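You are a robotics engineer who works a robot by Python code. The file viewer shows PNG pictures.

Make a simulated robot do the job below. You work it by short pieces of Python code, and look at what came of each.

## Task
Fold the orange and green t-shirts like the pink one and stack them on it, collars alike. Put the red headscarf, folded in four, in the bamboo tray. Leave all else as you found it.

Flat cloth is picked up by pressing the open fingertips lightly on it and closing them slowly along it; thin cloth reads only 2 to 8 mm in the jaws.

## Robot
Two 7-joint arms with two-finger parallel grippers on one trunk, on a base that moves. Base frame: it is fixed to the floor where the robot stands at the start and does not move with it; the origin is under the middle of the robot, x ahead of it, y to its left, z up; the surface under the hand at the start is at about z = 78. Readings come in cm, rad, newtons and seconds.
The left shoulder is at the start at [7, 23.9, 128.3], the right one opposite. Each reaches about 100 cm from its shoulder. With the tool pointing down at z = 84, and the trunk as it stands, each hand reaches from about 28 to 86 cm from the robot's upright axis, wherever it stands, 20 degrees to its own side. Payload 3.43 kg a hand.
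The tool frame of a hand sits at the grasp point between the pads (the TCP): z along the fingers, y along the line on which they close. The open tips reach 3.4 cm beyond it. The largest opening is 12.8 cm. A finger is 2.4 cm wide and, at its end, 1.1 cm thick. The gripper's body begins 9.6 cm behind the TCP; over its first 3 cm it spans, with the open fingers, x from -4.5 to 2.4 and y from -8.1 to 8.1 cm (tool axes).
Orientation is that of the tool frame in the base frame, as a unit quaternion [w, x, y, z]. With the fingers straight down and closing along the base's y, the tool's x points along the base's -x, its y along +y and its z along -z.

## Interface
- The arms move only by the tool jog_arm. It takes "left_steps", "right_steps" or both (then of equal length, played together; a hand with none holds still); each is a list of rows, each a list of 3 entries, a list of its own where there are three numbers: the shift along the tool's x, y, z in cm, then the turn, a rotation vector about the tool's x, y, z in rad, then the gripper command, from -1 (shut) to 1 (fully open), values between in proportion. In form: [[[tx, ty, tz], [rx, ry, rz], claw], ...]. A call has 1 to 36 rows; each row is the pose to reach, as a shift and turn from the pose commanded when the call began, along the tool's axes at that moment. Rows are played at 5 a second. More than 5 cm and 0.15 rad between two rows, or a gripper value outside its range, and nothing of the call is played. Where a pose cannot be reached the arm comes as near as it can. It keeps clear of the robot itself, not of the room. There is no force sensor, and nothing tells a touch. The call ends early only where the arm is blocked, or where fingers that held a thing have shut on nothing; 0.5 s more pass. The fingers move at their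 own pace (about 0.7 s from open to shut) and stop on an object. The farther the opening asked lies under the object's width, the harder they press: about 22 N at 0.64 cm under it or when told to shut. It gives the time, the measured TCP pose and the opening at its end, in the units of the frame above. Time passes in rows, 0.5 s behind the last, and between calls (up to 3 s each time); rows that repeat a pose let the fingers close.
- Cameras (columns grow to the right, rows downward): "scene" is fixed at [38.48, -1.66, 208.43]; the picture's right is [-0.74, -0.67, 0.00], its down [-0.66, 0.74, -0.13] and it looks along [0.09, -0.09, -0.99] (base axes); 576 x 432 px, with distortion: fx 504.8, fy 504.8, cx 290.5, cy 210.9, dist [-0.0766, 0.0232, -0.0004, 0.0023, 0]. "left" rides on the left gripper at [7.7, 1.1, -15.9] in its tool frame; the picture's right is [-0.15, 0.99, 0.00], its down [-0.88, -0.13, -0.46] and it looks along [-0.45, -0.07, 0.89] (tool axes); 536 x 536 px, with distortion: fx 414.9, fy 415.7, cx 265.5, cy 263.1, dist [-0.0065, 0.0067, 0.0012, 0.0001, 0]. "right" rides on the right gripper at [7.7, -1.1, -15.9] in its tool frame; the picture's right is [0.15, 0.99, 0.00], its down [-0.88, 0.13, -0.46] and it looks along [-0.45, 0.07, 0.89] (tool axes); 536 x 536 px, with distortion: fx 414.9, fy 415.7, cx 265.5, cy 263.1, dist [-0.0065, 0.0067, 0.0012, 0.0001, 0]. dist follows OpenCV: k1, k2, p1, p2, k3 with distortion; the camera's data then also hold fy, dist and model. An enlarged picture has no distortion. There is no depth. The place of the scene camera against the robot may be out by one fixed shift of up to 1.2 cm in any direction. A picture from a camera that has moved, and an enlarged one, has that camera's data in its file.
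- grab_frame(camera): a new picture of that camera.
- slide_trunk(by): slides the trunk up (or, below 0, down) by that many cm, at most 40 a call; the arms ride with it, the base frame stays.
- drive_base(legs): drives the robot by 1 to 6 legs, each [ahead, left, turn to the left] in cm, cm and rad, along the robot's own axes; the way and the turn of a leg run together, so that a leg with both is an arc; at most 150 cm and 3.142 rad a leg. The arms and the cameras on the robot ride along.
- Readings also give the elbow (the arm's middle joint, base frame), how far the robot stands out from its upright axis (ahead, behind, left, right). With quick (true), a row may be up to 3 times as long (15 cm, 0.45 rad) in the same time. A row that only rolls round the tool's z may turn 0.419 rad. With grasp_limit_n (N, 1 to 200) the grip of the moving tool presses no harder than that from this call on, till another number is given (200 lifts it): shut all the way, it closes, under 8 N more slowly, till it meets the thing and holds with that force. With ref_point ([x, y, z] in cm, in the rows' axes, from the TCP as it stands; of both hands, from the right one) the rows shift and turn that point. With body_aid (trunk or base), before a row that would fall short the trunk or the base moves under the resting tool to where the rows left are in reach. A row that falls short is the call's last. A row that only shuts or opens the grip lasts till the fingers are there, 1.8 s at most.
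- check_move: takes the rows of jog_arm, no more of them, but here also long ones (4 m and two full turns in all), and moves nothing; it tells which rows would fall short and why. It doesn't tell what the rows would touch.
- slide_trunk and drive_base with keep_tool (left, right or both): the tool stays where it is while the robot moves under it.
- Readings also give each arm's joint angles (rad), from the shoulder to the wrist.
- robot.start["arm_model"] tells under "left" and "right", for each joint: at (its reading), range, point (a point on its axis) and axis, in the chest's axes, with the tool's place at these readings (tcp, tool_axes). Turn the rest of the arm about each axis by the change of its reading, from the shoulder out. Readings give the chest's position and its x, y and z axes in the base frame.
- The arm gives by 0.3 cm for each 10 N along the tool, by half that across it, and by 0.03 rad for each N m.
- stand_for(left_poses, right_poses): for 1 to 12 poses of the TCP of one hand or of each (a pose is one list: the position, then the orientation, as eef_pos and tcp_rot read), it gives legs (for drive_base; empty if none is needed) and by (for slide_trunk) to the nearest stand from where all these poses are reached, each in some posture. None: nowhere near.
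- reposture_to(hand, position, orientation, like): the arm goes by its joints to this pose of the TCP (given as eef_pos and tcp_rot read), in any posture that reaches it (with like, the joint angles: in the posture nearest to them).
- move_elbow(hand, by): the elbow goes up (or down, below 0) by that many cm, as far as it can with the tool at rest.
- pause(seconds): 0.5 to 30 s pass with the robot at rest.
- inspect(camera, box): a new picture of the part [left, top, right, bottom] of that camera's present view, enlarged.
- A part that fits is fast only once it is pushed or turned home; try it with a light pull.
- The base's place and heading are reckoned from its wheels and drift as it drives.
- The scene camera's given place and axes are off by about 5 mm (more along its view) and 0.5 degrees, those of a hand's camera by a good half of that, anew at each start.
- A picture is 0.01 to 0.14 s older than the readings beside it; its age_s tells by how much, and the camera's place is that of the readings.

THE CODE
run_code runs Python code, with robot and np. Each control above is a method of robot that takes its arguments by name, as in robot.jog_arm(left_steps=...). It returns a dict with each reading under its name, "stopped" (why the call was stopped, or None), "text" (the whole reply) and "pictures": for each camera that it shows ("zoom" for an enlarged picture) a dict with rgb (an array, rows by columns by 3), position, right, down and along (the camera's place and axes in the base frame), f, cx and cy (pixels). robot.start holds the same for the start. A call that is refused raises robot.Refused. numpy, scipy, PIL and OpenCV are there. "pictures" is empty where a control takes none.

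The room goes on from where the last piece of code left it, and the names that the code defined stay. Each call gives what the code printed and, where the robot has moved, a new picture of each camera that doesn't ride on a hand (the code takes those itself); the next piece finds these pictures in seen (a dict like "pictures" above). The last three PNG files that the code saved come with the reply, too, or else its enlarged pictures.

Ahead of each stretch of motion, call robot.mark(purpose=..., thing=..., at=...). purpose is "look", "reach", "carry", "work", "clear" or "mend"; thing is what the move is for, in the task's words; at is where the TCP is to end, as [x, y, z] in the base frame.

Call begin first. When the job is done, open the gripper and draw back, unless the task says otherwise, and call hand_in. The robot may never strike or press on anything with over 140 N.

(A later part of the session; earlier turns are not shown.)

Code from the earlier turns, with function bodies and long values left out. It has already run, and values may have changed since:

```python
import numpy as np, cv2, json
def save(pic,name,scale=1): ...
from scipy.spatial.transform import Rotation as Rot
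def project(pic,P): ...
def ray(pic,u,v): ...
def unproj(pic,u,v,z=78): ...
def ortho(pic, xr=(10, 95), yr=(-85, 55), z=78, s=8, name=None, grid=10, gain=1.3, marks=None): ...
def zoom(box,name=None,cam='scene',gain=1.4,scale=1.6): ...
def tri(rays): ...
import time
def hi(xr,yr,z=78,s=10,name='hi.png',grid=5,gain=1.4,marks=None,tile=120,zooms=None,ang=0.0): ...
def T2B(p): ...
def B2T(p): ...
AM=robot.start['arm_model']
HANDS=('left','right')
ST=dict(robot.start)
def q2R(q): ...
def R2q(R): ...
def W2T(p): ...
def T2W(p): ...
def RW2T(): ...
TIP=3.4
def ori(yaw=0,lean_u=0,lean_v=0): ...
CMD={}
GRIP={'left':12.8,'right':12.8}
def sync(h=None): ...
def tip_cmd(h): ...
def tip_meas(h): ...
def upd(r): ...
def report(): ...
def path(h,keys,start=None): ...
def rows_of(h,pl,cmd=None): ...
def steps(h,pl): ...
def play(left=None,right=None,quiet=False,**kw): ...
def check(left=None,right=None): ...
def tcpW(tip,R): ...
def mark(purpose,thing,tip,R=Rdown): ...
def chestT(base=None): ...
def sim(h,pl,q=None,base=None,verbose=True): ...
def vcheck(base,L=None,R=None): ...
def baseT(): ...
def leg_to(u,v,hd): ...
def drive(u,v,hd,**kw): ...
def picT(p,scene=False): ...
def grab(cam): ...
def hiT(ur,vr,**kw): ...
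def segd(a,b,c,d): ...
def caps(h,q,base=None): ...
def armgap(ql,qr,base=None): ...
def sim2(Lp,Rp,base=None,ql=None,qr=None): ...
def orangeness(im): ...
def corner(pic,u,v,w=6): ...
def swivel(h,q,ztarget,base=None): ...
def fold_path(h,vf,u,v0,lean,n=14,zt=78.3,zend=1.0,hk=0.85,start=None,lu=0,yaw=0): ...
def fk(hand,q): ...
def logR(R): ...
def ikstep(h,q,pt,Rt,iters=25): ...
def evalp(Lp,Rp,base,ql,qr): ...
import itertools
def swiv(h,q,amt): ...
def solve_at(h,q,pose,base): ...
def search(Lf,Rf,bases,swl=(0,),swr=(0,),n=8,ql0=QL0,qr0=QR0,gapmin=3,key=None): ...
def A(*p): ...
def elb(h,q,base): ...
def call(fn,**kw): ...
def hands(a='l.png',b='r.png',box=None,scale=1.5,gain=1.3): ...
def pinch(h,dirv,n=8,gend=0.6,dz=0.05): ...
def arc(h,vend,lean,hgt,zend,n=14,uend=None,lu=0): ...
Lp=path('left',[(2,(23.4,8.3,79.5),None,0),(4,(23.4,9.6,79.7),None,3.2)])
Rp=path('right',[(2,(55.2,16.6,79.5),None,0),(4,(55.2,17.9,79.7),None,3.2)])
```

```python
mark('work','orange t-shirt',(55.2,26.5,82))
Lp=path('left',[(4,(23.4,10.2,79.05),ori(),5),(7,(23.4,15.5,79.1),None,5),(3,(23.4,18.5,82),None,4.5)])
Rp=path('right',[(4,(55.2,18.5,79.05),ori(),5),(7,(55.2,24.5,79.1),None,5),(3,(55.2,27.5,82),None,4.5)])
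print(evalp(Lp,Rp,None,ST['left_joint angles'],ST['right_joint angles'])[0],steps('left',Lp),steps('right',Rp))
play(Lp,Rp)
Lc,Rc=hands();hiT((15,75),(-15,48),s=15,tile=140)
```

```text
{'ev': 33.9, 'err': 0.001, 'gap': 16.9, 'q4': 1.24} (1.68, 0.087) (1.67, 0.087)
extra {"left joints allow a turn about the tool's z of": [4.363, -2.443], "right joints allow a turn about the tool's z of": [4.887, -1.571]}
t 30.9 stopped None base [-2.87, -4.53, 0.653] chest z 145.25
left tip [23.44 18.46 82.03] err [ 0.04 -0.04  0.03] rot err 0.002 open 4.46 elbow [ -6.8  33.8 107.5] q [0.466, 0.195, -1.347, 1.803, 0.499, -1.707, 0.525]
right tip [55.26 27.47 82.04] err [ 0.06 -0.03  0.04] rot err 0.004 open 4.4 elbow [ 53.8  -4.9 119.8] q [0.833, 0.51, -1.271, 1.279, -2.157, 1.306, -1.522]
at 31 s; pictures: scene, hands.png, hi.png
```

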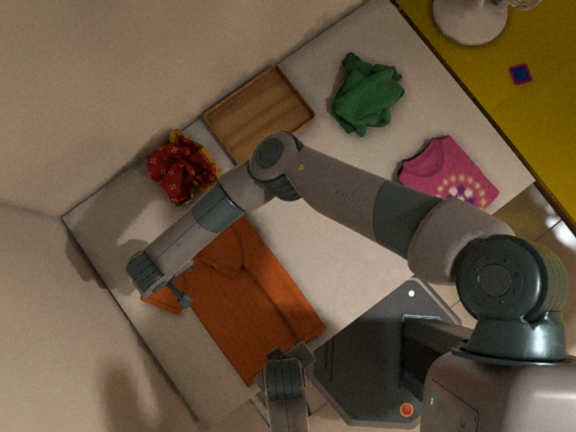

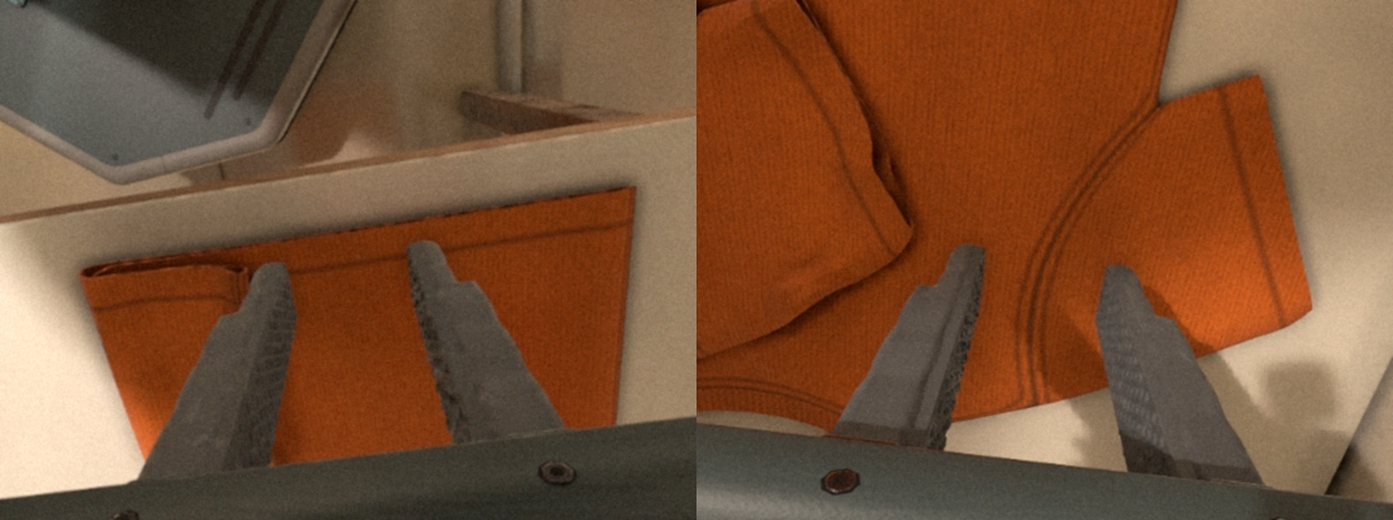

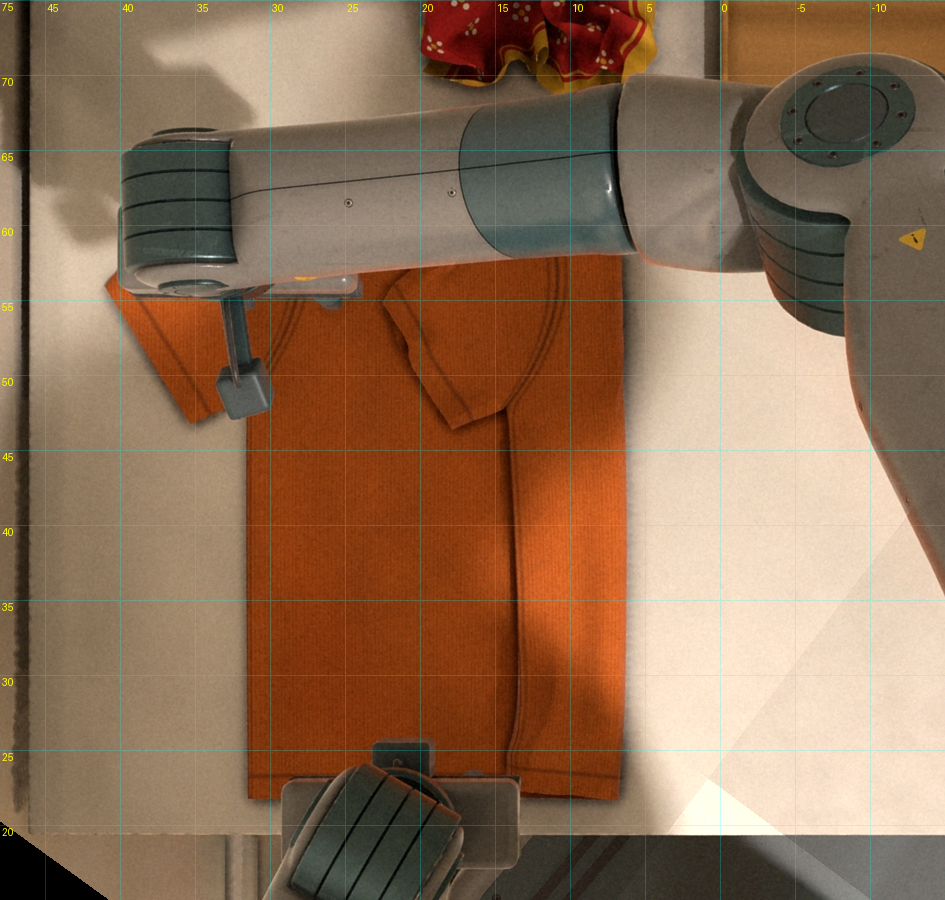

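```python
Lp=path('left',[(6,(23.4,29.7,80.5),ori(),3.0),(4,(23.4,29.7,77.95),None,None)]);Rp=path('right',[(6,(55.0,38.0,80.5),ori(),3.2),(4,(55.0,38.0,77.95),None,None)])
ql,qr=ST['left_joint angles'],ST['right_joint angles']
for sw in (0,-2):
    m,a,b=evalp(Lp,Rp,None,swiv('left',ql,sw),qr);print(m,elb('left',swiv('left',ql,sw),None),elb('left',a,None),a.round(2),b.round(2))
check(Lp,Rp)
ortho(Rc,xr=(43,63),yr=(28,48),s=35,name='o2.png',grid=1,z=78.3);ortho(Lc,xr=(15,35),yr=(18,38),s=35,name='o1.png',grid=1,z=78.3)
```

```text
{'ev': 39.3, 'err': 0.003, 'gap': 16.4, 'q4': 0.58} [ -6.8  33.8 107.5] [ -8.9  38.5 109.7] [ 0.53  0.3  -1.28  1.62  0.59 -1.51  0.32] [ 0.92  0.13 -1.26  0.58 -2.11  1.15 -1.81]
{'ev': 36.0, 'err': 0.003, 'gap': 16.4, 'q4': 0.58} [ -8.2  30.3 105.7] [ -9.8  35.4 107.7] [ 0.43  0.27 -1.13  1.62  0.5  -1.57  0.21] [ 0.92  0.13 -1.26  0.58 -2.11  1.15 -1.81]
every row is in reach {'left': (2.9, 0.0), 'right': (2.72, 0.0)}
at 31 s; pictures: scene, o2.png, o1.png
```

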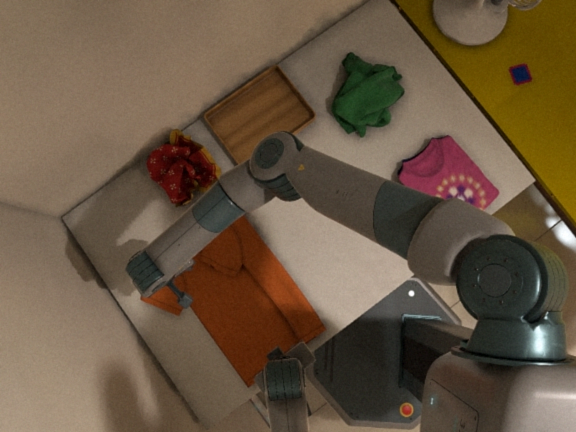

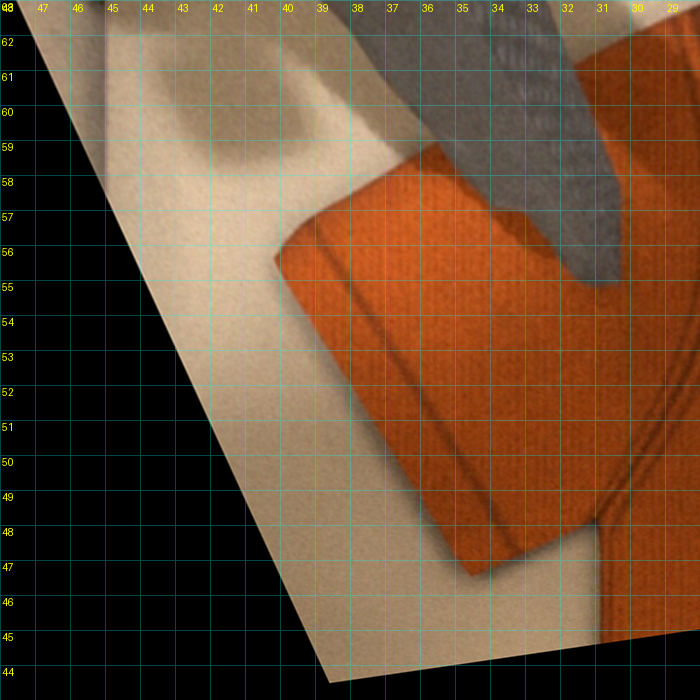

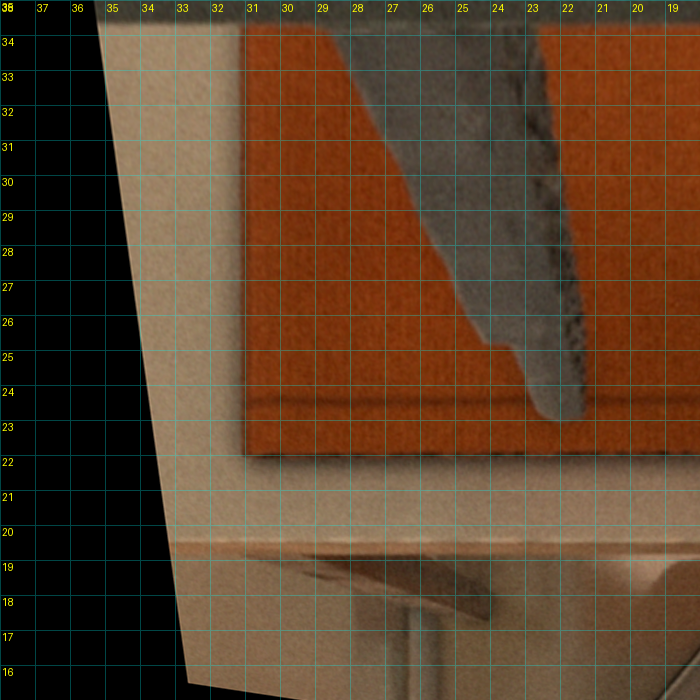

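```python
def pinch(h,dirv,n=7,gend=0.6,dz=0.05,lag=1.5):
    """close while moving the centre along dirv so that the finger on that side stays still"""
    p,R=tip_cmd(h); g0=GRIP[h]; d=np.array([dirv[0],dirv[1],0.]); out=[]
    for i in range(1,n+3):
        s=min(1,i/n); sg=np.clip((i-lag)/n,0,1); g=g0+(gend-g0)*sg
        out.append((p+d*(g0-gend)*s/2+[0,0,dz*s],R,g if sg<1 else 0))
    return out+[out[-1]]
_play=play
def play(left=None,right=None,quiet=False,**kw):
    pls={h:pl for h,pl in (('left',left),('right',right)) if pl}
    n=max(len(p) for p in pls.values())
    for h in pls: pls[h]=pls[h]+[pls[h][-1]]*(n-len(pls[h]))
    for i in range(0,n,36):
        args={h+'_steps':rows_of(h,pl[i:i+36]) for h,pl in pls.items()}
        r=robot.jog_arm(**args,**kw); upd(r)
        for h,pl in pls.items():
            p,R,g=pl[i:i+36][-1]; Rw=RW2T().T@R; CMD[h]=(T2W(p)-TIP*Rw[:,2],Rw); GRIP[h]=g
        extra=[k for k in r if k not in robot.start and 'allow a turn' not in k]
        if r['stopped']:
            print('STOPPED',r['text']); report(); sync(); return False
        if extra: print('extra',{k:r[k] for k in extra})
    if not quiet: report()
    return True
mark('reach','orange t-shirt',(54.8,37,78))
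call('move_elbow',hand='left',by=-2)
Lp=path('left',[(6,(23.4,29.2,80.3),ori(),3.0),(4,(23.4,29.2,77.95),None,None)]);Rp=path('right',[(6,(54.8,37.0,80.3),ori(),3.2),(4,(54.8,37.0,77.95),None,None)])
print(evalp(Lp,Rp,None,ST['left_joint angles'],ST['right_joint angles'])[0])
if play(Lp,Rp):
    Lc0,Rc0=grab('left'),grab('right')
    mark('work','orange t-shirt',(54.8,35.7,78))
    play(pinch('left',(0,-1),n=6),pinch('right',(0,-1),n=6))
Lc,Rc=hands();hiT((15,75),(-15,48),s=15,tile=140)
```

```text
t 31.8 stopped None base [-2.87, -4.53, 0.653] chest z 145.23
left tip [23.43 18.45 82.05] err [0. 0. 0.] rot err 0.0 open 4.46 elbow [ -8.4  29.9 105.5] q [0.349, 0.161, -1.199, 1.803, 0.391, -1.77, 0.387]
right tip [55.19 27.43 82.03] err [0. 0. 0.] rot err 0.0 open 4.4 elbow [ 53.8  -4.9 119.8] q [0.833, 0.51, -1.272, 1.279, -2.159, 1.306, -1.522]
{'ev': 35.3, 'err': 0.002, 'gap': 16.4, 'q4': 0.67}
t 34.2 stopped None base [-2.88, -4.53, 0.653] chest z 145.26
left tip [23.4  29.3  78.21] err [-0.    0.1   0.26] rot err 0.003 open 2.94 elbow [-10.1  34.8 107.3] q [0.415, 0.262, -1.114, 1.641, 0.483, -1.595, 0.211]
right tip [54.81 37.16 78.24] err [0.01 0.16 0.29] rot err 0.005 open 3.19 elbow [ 46.9   7.2 119.8] q [0.909, 0.192, -1.283, 0.719, -2.124, 1.176, -1.728]
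t 36.7 stopped None base [-2.88, -4.53, 0.653] chest z 145.23
left tip [23.38 28.06 78.22] err [-0.02  0.06  0.22] rot err 0.009 open 0.46 elbow [-10.2  34.1 107. ] q [0.401, 0.255, -1.122, 1.66, 0.464, -1.602, 0.23]
right tip [54.78 35.98 78.25] err [-0.02  0.28  0.25] rot err 0.011 open 0.27 elbow [ 48.    5.4 119.4] q [0.894, 0.239, -1.292, 0.812, -2.138, 1.187, -1.682]
at 37 s; pictures: scene, hands.png, hi.png
```

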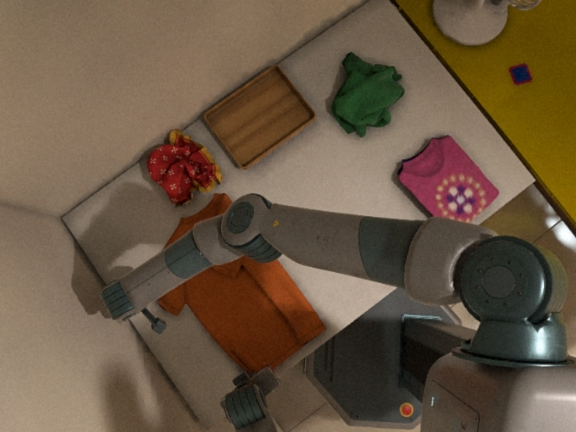

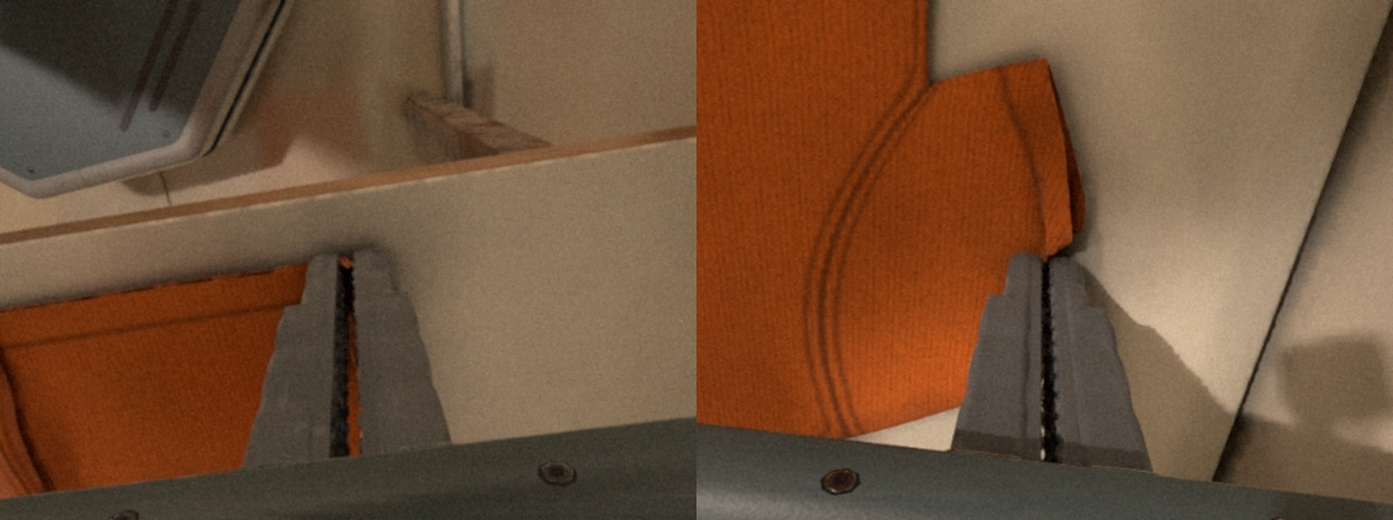

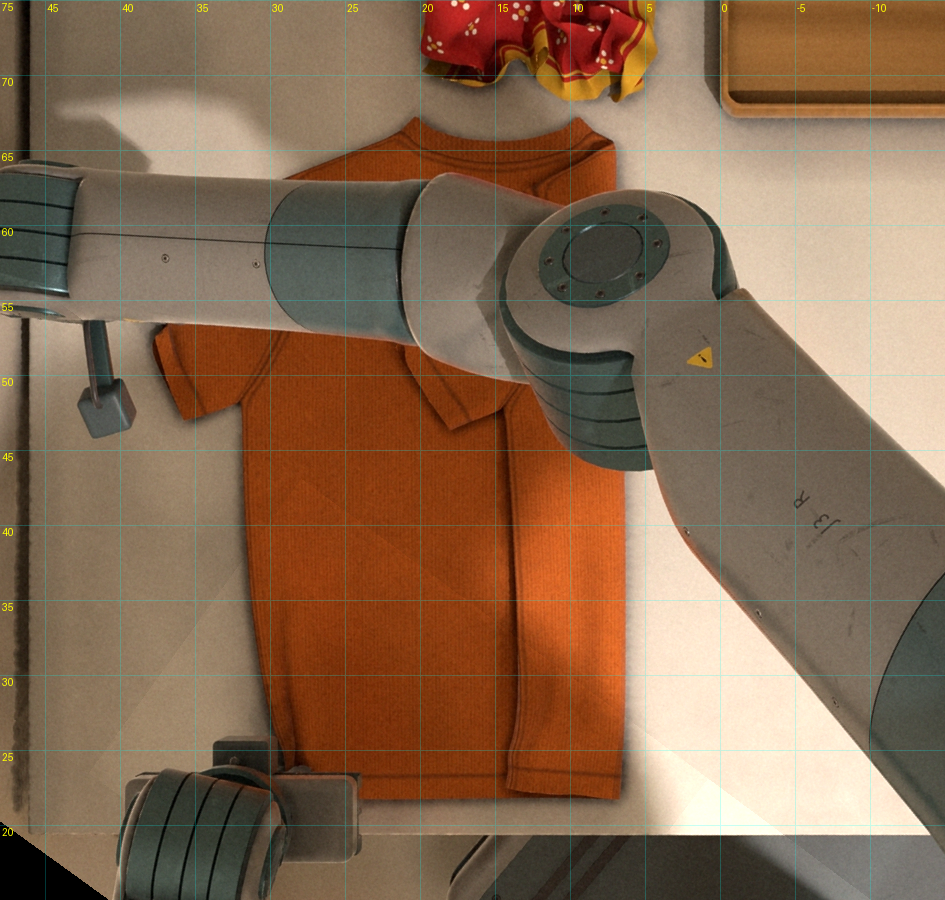

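```python
Lp=arc('left',22.3,-5,2.1,79.5,n=15);Rp=arc('right',14.7,-5,8.8,80.0,n=15)
print(evalp(Lp,Rp,None,ST['left_joint angles'],ST['right_joint angles'])[0],steps('left',Lp),steps('right',Rp))
mark('work','orange t-shirt',(54.8,14.7,80))
play(Lp,Rp)
Lc,Rc=hands();hiT((15,75),(-15,48),s=15,tile=140)
```

```text
{'ev': 34.0, 'err': 0.003, 'gap': 15.2, 'q4': 0.83} (0.72, 0.007) (2.53, 0.007)
t 40.9 stopped None base [-2.87, -4.53, 0.653] chest z 145.23
left tip [23.41 22.3  79.51] err [0.01 0.   0.01] rot err 0.004 open 0.46 elbow [ -9.   30.7 105.7] q [0.358, 0.185, -1.211, 1.737, 0.316, -1.71, 0.354]
right tip [54.9  14.78 80.  ] err [0.1  0.08 0.  ] rot err 0.004 open 0.24 elbow [ 55.8 -18.9 120.4] q [0.649, 0.806, -1.265, 1.618, -2.238, 1.133, -1.438]
at 41 s; pictures: scene, hands.png, hi.png
```

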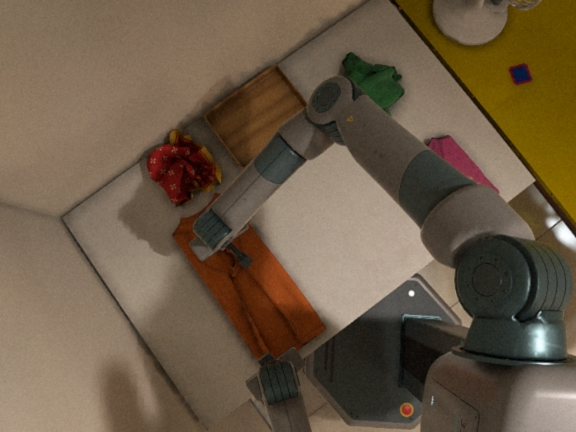

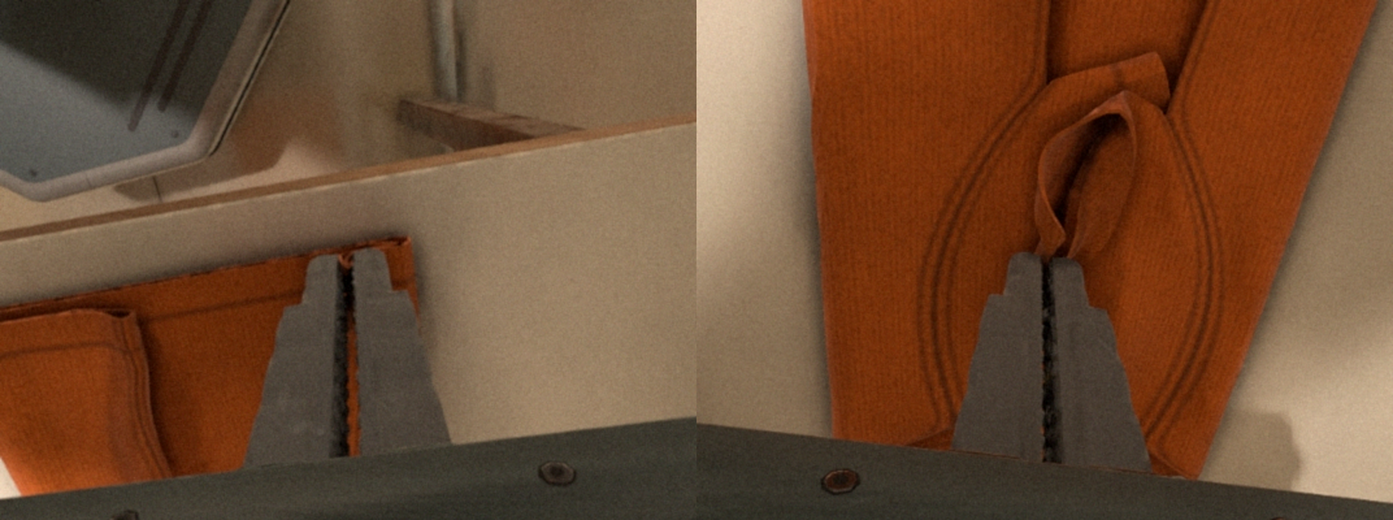

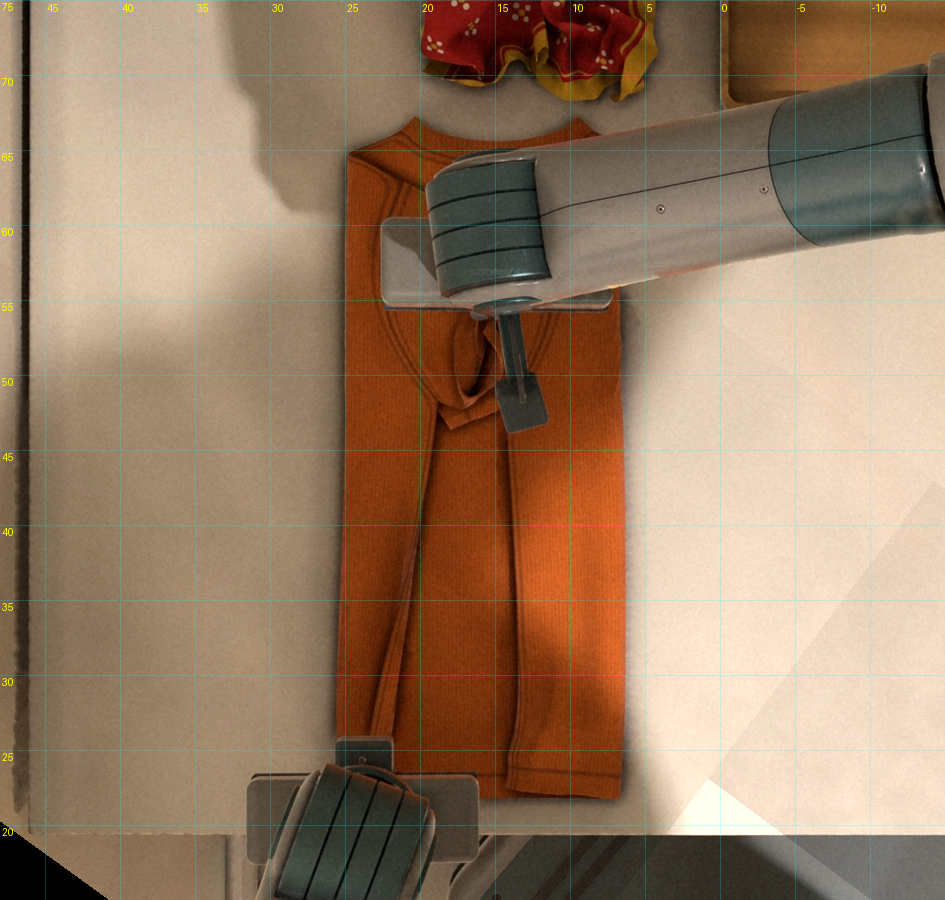

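```python
Lp=path('left',[(4,(23.4,20.3,79.5),ori(),0),(4,(23.4,19.5,79.45),ori(0,0,10),4.0),(7,(23.4,14.5,79.5),None,4),(3,(23.4,12.5,83),ori(),4)])
Rp=path('right',[(4,(54.8,13.2,80.0),ori(),0),(4,(54.8,12.4,79.95),ori(0,0,10),4.0),(7,(54.8,6.6,79.95),None,4),(3,(54.8,3,84),ori(),4)])
print(evalp(Lp,Rp,None,ST['left_joint angles'],ST['right_joint angles'])[0],steps('left',Lp),steps('right',Rp))
mark('work','orange t-shirt',(54.8,3,84))
play(Lp,Rp)
Lc,Rc=hands();hiT((15,75),(-15,48),s=15,tile=140)
```

```text
{'ev': 30.9, 'err': 0.001, 'gap': 16.2, 'q4': 1.49} (1.8, 0.058) (2.36, 0.058)
t 45.0 stopped None base [-2.88, -4.53, 0.653] chest z 145.25
left tip [23.34 12.55 82.97] err [-0.06  0.05 -0.03] rot err 0.004 open 4.02 elbow [ -7.3  26.4 104.6] q [0.3, 0.091, -1.26, 1.831, 0.318, -1.824, 0.459]
right tip [54.89  3.13 84.01] err [0.09 0.13 0.01] rot err 0.006 open 3.94 elbow [ 57.3 -27.4 125.8] q [0.602, 1.044, -1.285, 1.868, -2.217, 1.178, -1.389]
at 45 s; pictures: scene, hands.png, hi.png
```

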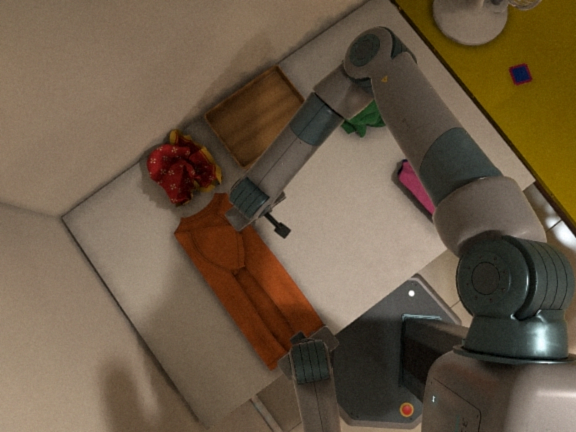

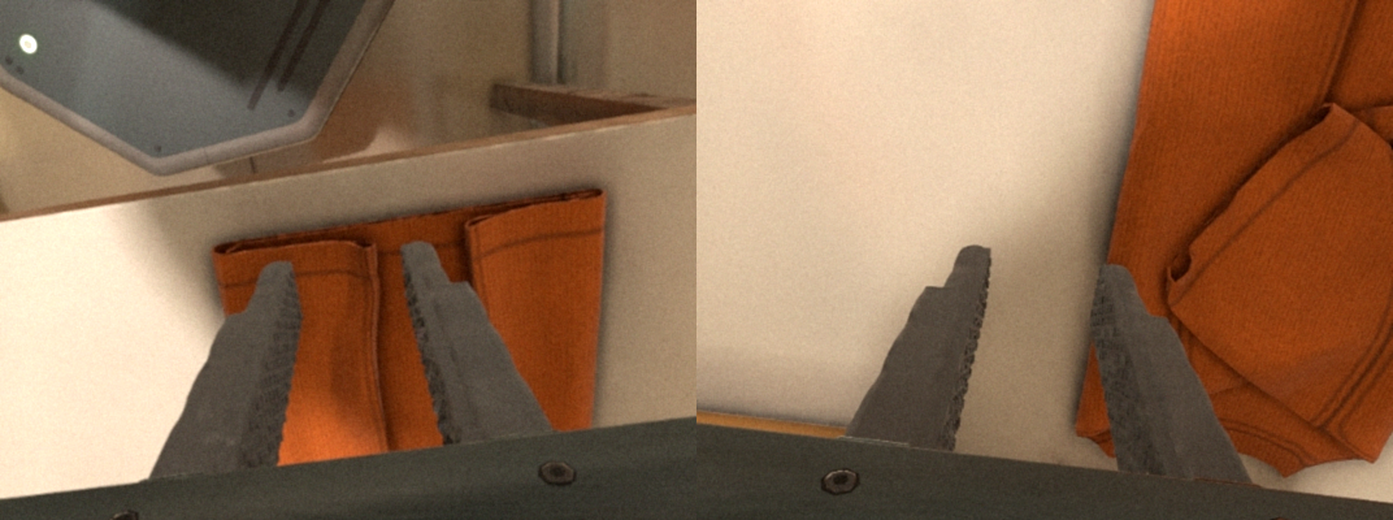

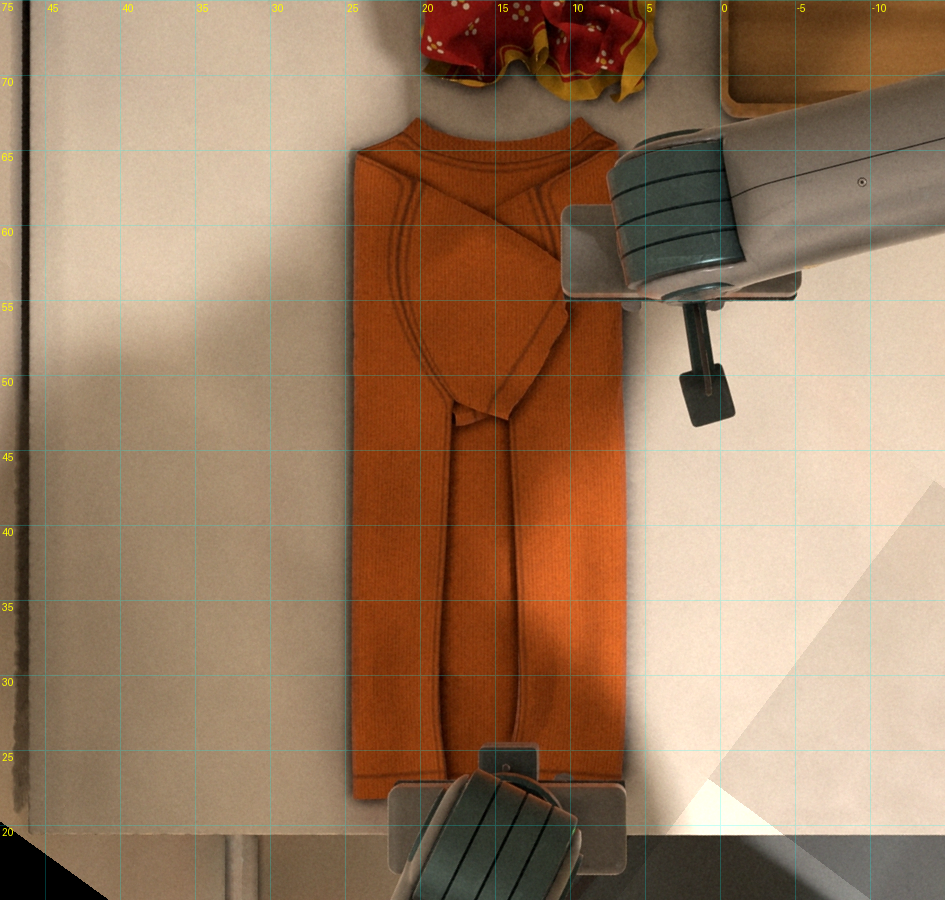

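```python
def caps(h,q,base=None):
    c,C=chestT(base); p,R,pts,ax=fk(h,q); P=pts@C.T+c; p=C@p+c; R=C@R
    return [(P[1],P[3],6.5),(P[3],P[4],5.5),(P[4],P[5],4.5),(P[5],p-13*R[:,2],5.),(p-11.5*R[:,2]-4.5*R[:,1]-R[:,0],p-11.5*R[:,2]+4.5*R[:,1]-R[:,0],3.5),(p-10*R[:,2],p+2*R[:,2],1.8),(p-16*R[:,2]+7.7*R[:,0],p-17*R[:,2]+7.7*R[:,0],2.5)]
_s=np.linspace(0,1,9)[:,None]
def cloud(h,q,base):
    cs=caps(h,q,base); return np.vstack([a+(b-a)*_s for a,b,r in cs]),np.repeat([r for a,b,r in cs],9)
def armgap(ql,qr,base=None):
    A_,ra=cloud('left',ql,base);B_,rb=cloud('right',qr,base)
    return float((np.linalg.norm(A_[:,None]-B_[None],axis=2)-ra[:,None]-rb[None]).min())
def seq(h,q,poses,base):
    for p in poses: q=solve_at(h,q,p,base)
    return q
pre=lambda yaws,p: [(p,ori(y)) for y in yaws]
us=[24,33,43,53,61,63];zs=[78.3,91,96,91,80,78.5]
Lh=[(A(u,22.7,z),ori(-90,0,8),3) for u,z in zip(us,zs)];Rh=[(A(u,8.3,z),ori(-90,0,-8),3) for u,z in zip(us,zs)]
ql0=seq('left',ST['left_joint angles'],pre((-30,-60,-90),A(24,22,85)),None);qr0=seq('right',ST['right_joint angles'],pre((-30,-60,-90),A(35,5,85)),None)
t=time.time()
search(Lh,Rh,list(itertools.product((-2,2,5),(-10,-4,2),(0,10,20,30),(135,140,145.2))),swl=(-2,),swr=(0,-1),n=14,gapmin=0,ql0=ql0,qr0=qr0);print(time.time()-t)
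```

```text
((2, -10, 20, 145.2), -2, 0, {'ev': 43.4, 'err': 0.002, 'gap': 4.7, 'q4': 0.53})
((2, -10, 20, 145.2), -2, -1, {'ev': 43.4, 'err': 0.002, 'gap': 4.7, 'q4': 0.53})
((5, -10, 20, 145.2), -2, 0, {'ev': 44.2, 'err': 0.002, 'gap': 4.7, 'q4': 0.79})
((5, -10, 20, 145.2), -2, -1, {'ev': 44.2, 'err': 0.002, 'gap': 4.7, 'q4': 0.79})
((5, -10, 30, 140), -2, 0, {'ev': 45.0, 'err': 0.002, 'gap': 4.7, 'q4': 0.69})
((5, -10, 30, 140), -2, -1, {'ev': 45.0, 'err': 0.002, 'gap': 4.7, 'q4': 0.69})
((2, -10, 10, 145.2), -2, 0, {'ev': 45.4, 'err': 0.002, 'gap': 4.7, 'q4': 0.69})
((2, -10, 10, 145.2), -2, -1, {'ev': 45.4, 'err': 0.002, 'gap': 4.7, 'q4': 0.69})
((5, -10, 10, 145.2), -2, 0, {'ev': 45.7, 'err': 0.001, 'gap': 4.7, 'q4': 0.87})
((5, -10, 10, 145.2), -2, -1, {'ev': 45.7, 'err': 0.002, 'gap': 4.7, 'q4': 0.87})
((2, -10, 20, 140), -2, 0, {'ev': 45.8, 'err': 0.002, 'gap': 4.7, 'q4': 0.8})
((2, -10, 20, 140), -2, -1, {'ev': 45.8, 'err': 0.002, 'gap': 4.7, 'q4': 0.8})
((-2, -10, 10, 140), -2, 0, {'ev': 46.1, 'err': 0.001, 'gap': 4.7, 'q4': 0.67})
((-2, -10, 10, 140), -2, -1, {'ev': 46.1, 'err': 0.002, 'gap': 4.7, 'q4': 0.67})
42 ok
4.326372861862183
at 45 s; pictures: none, as the robot has not moved
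```

```python
def runseq(items,ql=None,qr=None,base=None,verbose=True):
    """items: ('move',Lp,Rp) | ('base',b) with tools kept | ('sw',hand,amt)"""
    ql=np.array(ST['left_joint angles'] if ql is None else ql);qr=np.array(ST['right_joint angles'] if qr is None else qr)
    b=base or baseT()+(ST['chest position'][2],); lp,rp=tip_cmd('left')+(0,),tip_cmd('right')+(0,); ms=[]
    for it in items:
        if it[0]=='move':
            m,ql,qr=evalp(it[1],it[2],b,ql,qr); lp,rp=it[1][-1],it[2][-1]
        elif it[0]=='base':
            mm=[]
            for s in (.25,.5,.75,1):
                bb=tuple(np.array(b)+s*(np.array(it[1])-b)); m,ql,qr=evalp([lp],[rp],bb,ql,qr); mm.append(m)
            b=it[1]; m=dict(ev=max(x['ev'] for x in mm),err=max(x['err'] for x in mm),gap=min(x['gap'] for x in mm),q4=min(x['q4'] for x in mm))
        else:
            if it[1]=='left': ql=swiv('left',ql,it[2])
            else: qr=swiv('right',qr,it[2])
            m=evalp([lp],[rp],b,ql,qr)[0]
        ms.append(m)
        if verbose: print(it[0],m,'L',elb('left',ql,b),ql.round(2),'R',elb('right',qr,b),qr.round(2))
    return dict(ev=max(x['ev'] for x in ms),err=max(x['err'] for x in ms),gap=min(x['gap'] for x in ms),q4=min(x['q4'] for x in ms)),ql,qr
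OL=ori(-90,0,6);OR=ori(-90,0,-10)
La=path('left',[(12,(24,22.7,81),OL,3.5),(3,(24,22.7,78),None,None)]);Ra=path('right',[(12,(24,8.3,81),OR,3.5),(3,(24,8.3,78),None,None)])
def two(pts,ol=OL,orr=OR,vl=22.7,vr=8.3): return [(A(u,vl,z),ol,0) for u,z in pts],[(A(u,vr,z),orr,0) for u,z in pts]
for b2 in [(0,-10,15,145.2),(2,-12,20,145.2),(0,-12,20,140),(3,-14,25,142)]:
    print(b2)
    runseq([('move',La,Ra),('move',*two([(26,78.3),(30,85),(36,91),(43,94),(50,91)])),('base',b2),('move',*two([(56,86),(61,81),(65,80),(63,78.5),(61,88)]))])
```

```text
(0, -10, 15, 145.2)
move {'ev': 43.0, 'err': 0.159, 'gap': 2.6, 'q4': 1.62} L [ -4.2  41.9 113.9] [ 0.73  0.27 -1.62  1.62  0.83 -1.31 -1.  ] R [ 53.3  -8.8 118.8] [ 0.82  0.57 -2.01  2.03 -2.62  1.21  1.12]
move {'ev': 42.3, 'err': 0.192, 'gap': 2.8, 'q4': 0.99} L [ 14.6  35.8 123.6] [ 1.01 -0.16 -1.46  0.99  1.09 -1.41 -1.2 ] R [ 60.5 -24.6 133.1] [ 1.03  1.08 -1.76  2.08 -2.25  0.99  0.49]
base {'ev': 44.4, 'err': 0.001, 'gap': 4.8, 'q4': 1.09} L [ 22.5  44.4 123.6] [ 0.91  0.63 -1.31  1.62  1.12 -1.38 -0.9 ] R [ 51.5 -28.7 127.7] [ 1.15  0.25 -1.76  1.6  -2.02  1.13  0.15]
move {'ev': 39.4, 'err': 0.002, 'gap': 4.8, 'q4': 0.43} L [ 30.2  36.5 123.6] [ 0.99  0.38 -1.31  1.09  1.18 -1.31 -1.16] R [ 51.2 -26.1 127.6] [ 1.15  0.19 -1.74  1.19 -1.84  1.03 -0.24]
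(2, -12, 20, 145.2)
move {'ev': 43.0, 'err': 0.159, 'gap': 2.6, 'q4': 1.62} L [ -4.2  41.9 113.9] [ 0.73  0.27 -1.62  1.62  0.83 -1.31 -1.  ] R [ 53.3  -8.8 118.8] [ 0.82  0.57 -2.01  2.03 -2.62  1.21  1.12]
move {'ev': 42.3, 'err': 0.192, 'gap': 2.8, 'q4': 0.99} L [ 14.6  35.8 123.6] [ 1.01 -0.16 -1.46  0.99  1.09 -1.41 -1.2 ] R [ 60.5 -24.6 133.1] [ 1.03  1.08 -1.76  2.08 -2.25  0.99  0.49]
base {'ev': 42.9, 'err': 0.001, 'gap': 4.8, 'q4': 1.09} L [ 21.5  42.9 123.4] [ 0.93  0.58 -1.33  1.59  1.13 -1.39 -0.95] R [ 55.1 -28.4 127.3] [ 1.14  0.3  -1.76  1.68 -2.07  1.15  0.26]
move {'ev': 37.8, 'err': 0.003, 'gap': 4.8, 'q4': 0.29} L [ 29.7  34.9 123.6] [ 1.    0.32 -1.33  1.06  1.18 -1.32 -1.22] R [ 55.1 -27.  127.6] [ 1.15  0.27 -1.74  1.3  -1.89  1.03 -0.1 ]
(0, -12, 20, 140)
move {'ev': 43.0, 'err': 0.159, 'gap': 2.6, 'q4': 1.62} L [ -4.2  41.9 113.9] [ 0.73  0.27 -1.62  1.62  0.83 -1.31 -1.  ] R [ 53.3  -8.8 118.8] [ 0.82  0.57 -2.01  2.03 -2.62  1.21  1.12]
move {'ev': 42.3, 'err': 0.192, 'gap': 2.8, 'q4': 0.99} L [ 14.6  35.8 123.6] [ 1.01 -0.16 -1.46  0.99  1.09 -1.41 -1.2 ] R [ 60.5 -24.6 133.1] [ 1.03  1.08 -1.76  2.08 -2.25  0.99  0.49]
base {'ev': 43.1, 'err': 0.001, 'gap': 4.8, 'q4': 1.09} L [ 21.2  43.1 120.4] [ 1.    0.57 -1.29  1.61  1.18 -1.48 -0.94] R [ 54.5 -29.  125.4] [ 1.22  0.33 -1.72  1.72 -1.99  1.2   0.24]
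move {'ev': 38.3, 'err': 0.003, 'gap': 4.8, 'q4': 0.47} L [ 29.1  35.2 120.8] [ 1.07  0.32 -1.3   1.08  1.2  -1.4  -1.2 ] R [ 54.3 -27.8 125.3] [ 1.22  0.3  -1.7   1.35 -1.84  1.1  -0.12]
(3, -14, 25, 142)
move {'ev': 43.0, 'err': 0.159, 'gap': 2.6, 'q4': 1.62} L [ -4.2  41.9 113.9] [ 0.73  0.27 -1.62  1.62  0.83 -1.31 -1.  ] R [ 53.3  -8.8 118.8] [ 0.82  0.57 -2.01  2.03 -2.62  1.21  1.12]
move {'ev': 42.3, 'err': 0.192, 'gap': 2.8, 'q4': 0.99} L [ 14.6  35.8 123.6] [ 1.01 -0.16 -1.46  0.99  1.09 -1.41 -1.2 ] R [ 60.5 -24.6 133.1] [ 1.03  1.08 -1.76  2.08 -2.25  0.99  0.49]
base {'ev': 41.4, 'err': 0.001, 'gap': 4.8, 'q4': 1.09} L [ 20.3  41.4 121.4] [ 0.98  0.53 -1.33  1.59  1.16 -1.45 -1.  ] R [ 58.4 -28.1 125.7] [ 1.17  0.37 -1.73  1.78 -2.07  1.2   0.37]
move {'ev': 36.5, 'err': 0.003, 'gap': 4.8, 'q4': 0.33} L [ 28.9  33.5 121.8] [ 1.05  0.26 -1.33  1.05  1.19 -1.37 -1.26] R [ 58.5 -28.1 126.2] [ 1.18  0.37 -1.72  1.44 -1.91  1.08  0.02]
at 45 s; pictures: none, as the robot has not moved
```

```python
rng=np.random.default_rng(0)
def postures(h,pose,base,seeds,n=9):
    """sample the self-motion circle from seeds"""
    c,C=chestT(base); p,R=pose[:2]; out=[]
    for s in seeds:
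        q,e=ikstep(h,np.array(s,float),C.T@(p-TIP*R[:,2]-c),C.T@R,80)
        if e>0.01: continue
        out.append(q)
        for sg in(1,-1):
            qq=q
            for i in range(n):
                q2=swiv(h,qq,sg*0.31)
                if np.abs(q2-qq).max()<0.02: break
                out.append(q2);qq=q2
    return out
def eval1(h,pl,base,q):
    c,C=chestT(base); E=[];err=0;q4=9;qs=[]
    for p,R,_ in pl:
        q,e=ikstep(h,np.array(q,float),C.T@(p-TIP*R[:,2]-c),C.T@R); err=max(err,e);q4=min(q4,q[3]);E.append(C@fk(h,q)[2][3]+c);qs.append(q)
    return np.array(E),err,q4,qs
def hemposes(v,yaw,lv,lu):
    return [(A(u,v,z),ori(yaw,l,lv),0) for u,z,l in [(24,78,0),(28,83,lu/2),(34,89,lu),(43,93,lu),(53,88,lu),(61,80.5,lu/2),(65,80,0),(63,78.5,0),(60,86,lu/2)]]
res=[];t=time.time()
for b in itertools.product((-2,2,6),(-22,-17,-12),(10,20,30),(138,145.2)):
  for lu in (0,-20):
    Lh=hemposes(22.7,-90,6,lu);Rh=hemposes(8.3,-90,-10,lu)
    ps=postures('left',Lh[0],b,[[0.3,0.1,-1.2,1.8,0.3,-1.7,-1.2]],n=4); best=None
    for q in ps:
        E,err,q4,qs=eval1('left',Lh,b,q)
        if err<0.01 and q4>0.4 and (best is None or E[:,1].max()<best[0]): best=(E[:,1].max(),q,q4)
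    if best is None or best[0]>39: continue
    okr=[]
    for q in postures('right',Rh[0],b,[[0.8,0.5,-1.5,2.0,-2.2,1.2,0.5]],n=3):
        E,err,q4,qs=eval1('right',Rh,b,q)
        if err<0.01 and q4>0.4: okr.append(q)
    print(b,lu,'ev',round(best[0],1),'q4',round(best[2],2),best[1].round(2),'right ok',len(okr))
print(time.time()-t)
```

```text
(-2, -22, 10, 138) 0 ev 36.6 q4 0.55 [-0.26  0.52  0.1   2.03  0.64 -1.76 -1.58] right ok 0
(-2, -22, 10, 138) -20 ev 28.9 q4 0.55 [-0.26  0.64 -0.01  2.03  0.72 -1.66 -1.46] right ok 0
(2, -22, 10, 138) 0 ev 37.8 q4 0.89 [-0.38  0.57  0.12  2.09  0.68 -1.69 -1.55] right ok 0
(2, -22, 10, 145.2) 0 ev 33.1 q4 0.56 [-0.36  0.51  0.06  1.9   0.6  -1.53 -1.64] right ok 0
(2, -22, 10, 145.2) -20 ev 24.2 q4 0.56 [-0.36  0.51  0.06  1.9   0.6  -1.53 -1.64] right ok 0
(2, -22, 20, 138) 0 ev 36.5 q4 0.51 [-0.11  0.69 -0.25  2.02  0.73 -1.65 -1.44] right ok 4
(2, -22, 20, 138) -20 ev 29.0 q4 0.51 [-0.14  0.57 -0.13  2.02  0.66 -1.75 -1.55] right ok 4
(2, -17, 10, 145.2) 0 ev 37.0 q4 0.72 [-0.32  0.73 -0.29  1.97  0.65 -1.37 -1.28] right ok 0
(2, -17, 10, 145.2) -20 ev 25.2 q4 0.72 [-0.37  0.42  0.02  1.97  0.5  -1.58 -1.6 ] right ok 0
(2, -12, 10, 145.2) -20 ev 25.6 q4 0.81 [-0.38  0.33 -0.03  2.03  0.4  -1.62 -1.57] right ok 4
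(6, -22, 10, 138) 0 ev 38.1 q4 1.11 [-0.51  0.63  0.13  2.14  0.71 -1.6  -1.51] right ok 0
(6, -22, 10, 145.2) 0 ev 32.9 q4 0.87 [-0.48  0.59  0.04  1.95  0.65 -1.44 -1.58] right ok 0
(6, -22, 10, 145.2) -20 ev 26.9 q4 0.87 [-0.48  0.59  0.04  1.95  0.65 -1.44 -1.58] right ok 0
(6, -22, 20, 138) 0 ev 37.5 q4 0.87 [-0.26  0.53 -0.01  2.08  0.63 -1.76 -1.63] right ok 3
(6, -22, 20, 145.2) 0 ev 33.0 q4 0.51 [-0.21  0.73 -0.33  1.89  0.69 -1.41 -1.47] right ok 2
(6, -22, 20, 145.2) -20 ev 19.6 q4 0.52 [-0.27  0.44 -0.01  1.89  0.52 -1.62 -1.77] right ok 0
(6, -22, 30, 138) 0 ev 35.9 q4 0.43 [-0.02  0.58 -0.31  2.    0.65 -1.76 -1.58] right ok 5
(6, -22, 30, 138) -20 ev 27.8 q4 0.43 [-0.02  0.58 -0.31  2.    0.65 -1.76 -1.58] right ok 5
(6, -17, 10, 145.2) 0 ev 37.7 q4 0.97 [-0.42  0.8  -0.31  2.02  0.64 -1.28 -1.22] right ok 0
(6, -17, 10, 145.2) -20 ev 27.6 q4 0.97 [-0.48  0.49  0.    2.02  0.54 -1.5  -1.55] right ok 0
(6, -17, 20, 145.2) 0 ev 36.7 q4 0.69 [-0.28  0.51 -0.21  1.97  0.53 -1.56 -1.56] right ok 4
(6, -17, 20, 145.2) -20 ev 20.9 q4 0.68 [-0.3   0.36 -0.05  1.97  0.43 -1.65 -1.72] right ok 4
(6, -17, 30, 138) -20 ev 31.7 q4 0.63 [ 0.04  0.67 -0.56  2.08  0.68 -1.67 -1.35] right ok 4
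(6, -12, 20, 145.2) -20 ev 26.9 q4 0.78 [-0.33  0.29 -0.11  2.02  0.34 -1.67 -1.69] right ok 4
7.1567347049713135
at 45 s; pictures: none, as the robot has not moved
```

```python
def layposes(v,lv,lu,yaw=90):
    return [(A(u,v,z),ori(yaw,lu,lv),0) for u,z in [(22,102),(26,94),(32,88),(38.5,83),(43,83)]]
res=[];t=time.time()
seedsL=[[1.1,0.3,-1.5,1.3,1.2,-1.4,-2.5],[1.1,0.3,-1.5,1.3,1.2,-1.4,2.5]]
seedsR=[[0.3,0.5,-0.5,2.0,-2.5,1.5,2.0],[0.3,0.5,-0.5,2.0,-2.5,1.5,-2.5]]
for b in itertools.product((-6,2),(-20,-10,0),(-70,-55,-40),(135,145.2)):
  for luL,luR in ((0,-25),(15,-25),(15,-10)):
    Lh=layposes(-47.7,-8,luL);Rh=layposes(-33.3,10,luR)
    cl=[];cr=[]
    for q in postures('left',Lh[-1],b,seedsL[:1],n=4):
        E,err,q4,qs=eval1('left',Lh[::-1],b,q)
        if err<0.01 and q4>0.4: cl.append(qs)
    if not cl: continue
    for q in postures('right',Rh[-1],b,seedsR[:1],n=3):
        E,err,q4,qs=eval1('right',Rh[::-1],b,q)
        if err<0.01 and q4>0.4: cr.append(qs)
    best=None
    for a in cl:
        for c in cr:
            g=min(armgap(x,y,b) for x,y in zip(a,c))
            if best is None or g>best[0]: best=(g,a,c)
    if best and best[0]>1: print(b,luL,luR,'gap',round(best[0],1),best[1][0].round(2),best[2][0].round(2),elb('left',best[1][0],b),elb('right',best[2][-1],b))
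print(time.time()-t)
```

```text
1.7981364727020264
at 45 s; pictures: none, as the robot has not moved
```

```python
import copy
RANGE={h:copy.deepcopy(AM[h]['range']) for h in HANDS}
for h in HANDS: AM[h]['range'][6]=[-9,9]
t=time.time();out=[]
for b in itertools.product((-10,-4,3),(-24,-16,-8,0),(-70,-55,-40),(135,145.2)):
  for luL,luR in ((0,-30),(15,-30)):
    Lh=layposes(-47.7,-4,luL)[:4];Rh=layposes(-33.3,10,luR)[:4]
    cl=[];cr=[]
    for q in postures('left',Lh[-1],b,seedsL[:1],n=4):
        E,err,q4,qs=eval1('left',Lh[::-1],b,q)
        if err<0.01 and q4>0.35: cl.append(qs)
    if not cl: continue
    for q in postures('right',Rh[-1],b,seedsR[:1],n=3):
        E,err,q4,qs=eval1('right',Rh[::-1],b,q)
        if err<0.01 and q4>0.35: cr.append(qs)
    best=None
    for a in cl:
        for c in cr:
            g=min(armgap(x,y,b) for x,y in zip(a,c))
            if best is None or g>best[0]: best=(g,a,c)
    out.append((b,luL,luR,len(cl),len(cr),best))
print(len(out),sum(o[4]>0 for o in out))
for b,luL,luR,nl,nr,best in sorted([o for o in out if o[-1]],key=lambda o:-o[-1][0])[:15]:
    print(b,luL,luR,nl,nr,'gap',round(best[0],1),best[1][0].round(2),best[2][0].round(2),elb('left',best[1][0],b),elb('right',best[2][-1],b))
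print(time.time()-t)
for h in HANDS: AM[h]['range']=copy.deepcopy(RANGE[h])
```

```text
105 0
4.77734899520874
at 45 s; pictures: none, as the robot has not moved
```

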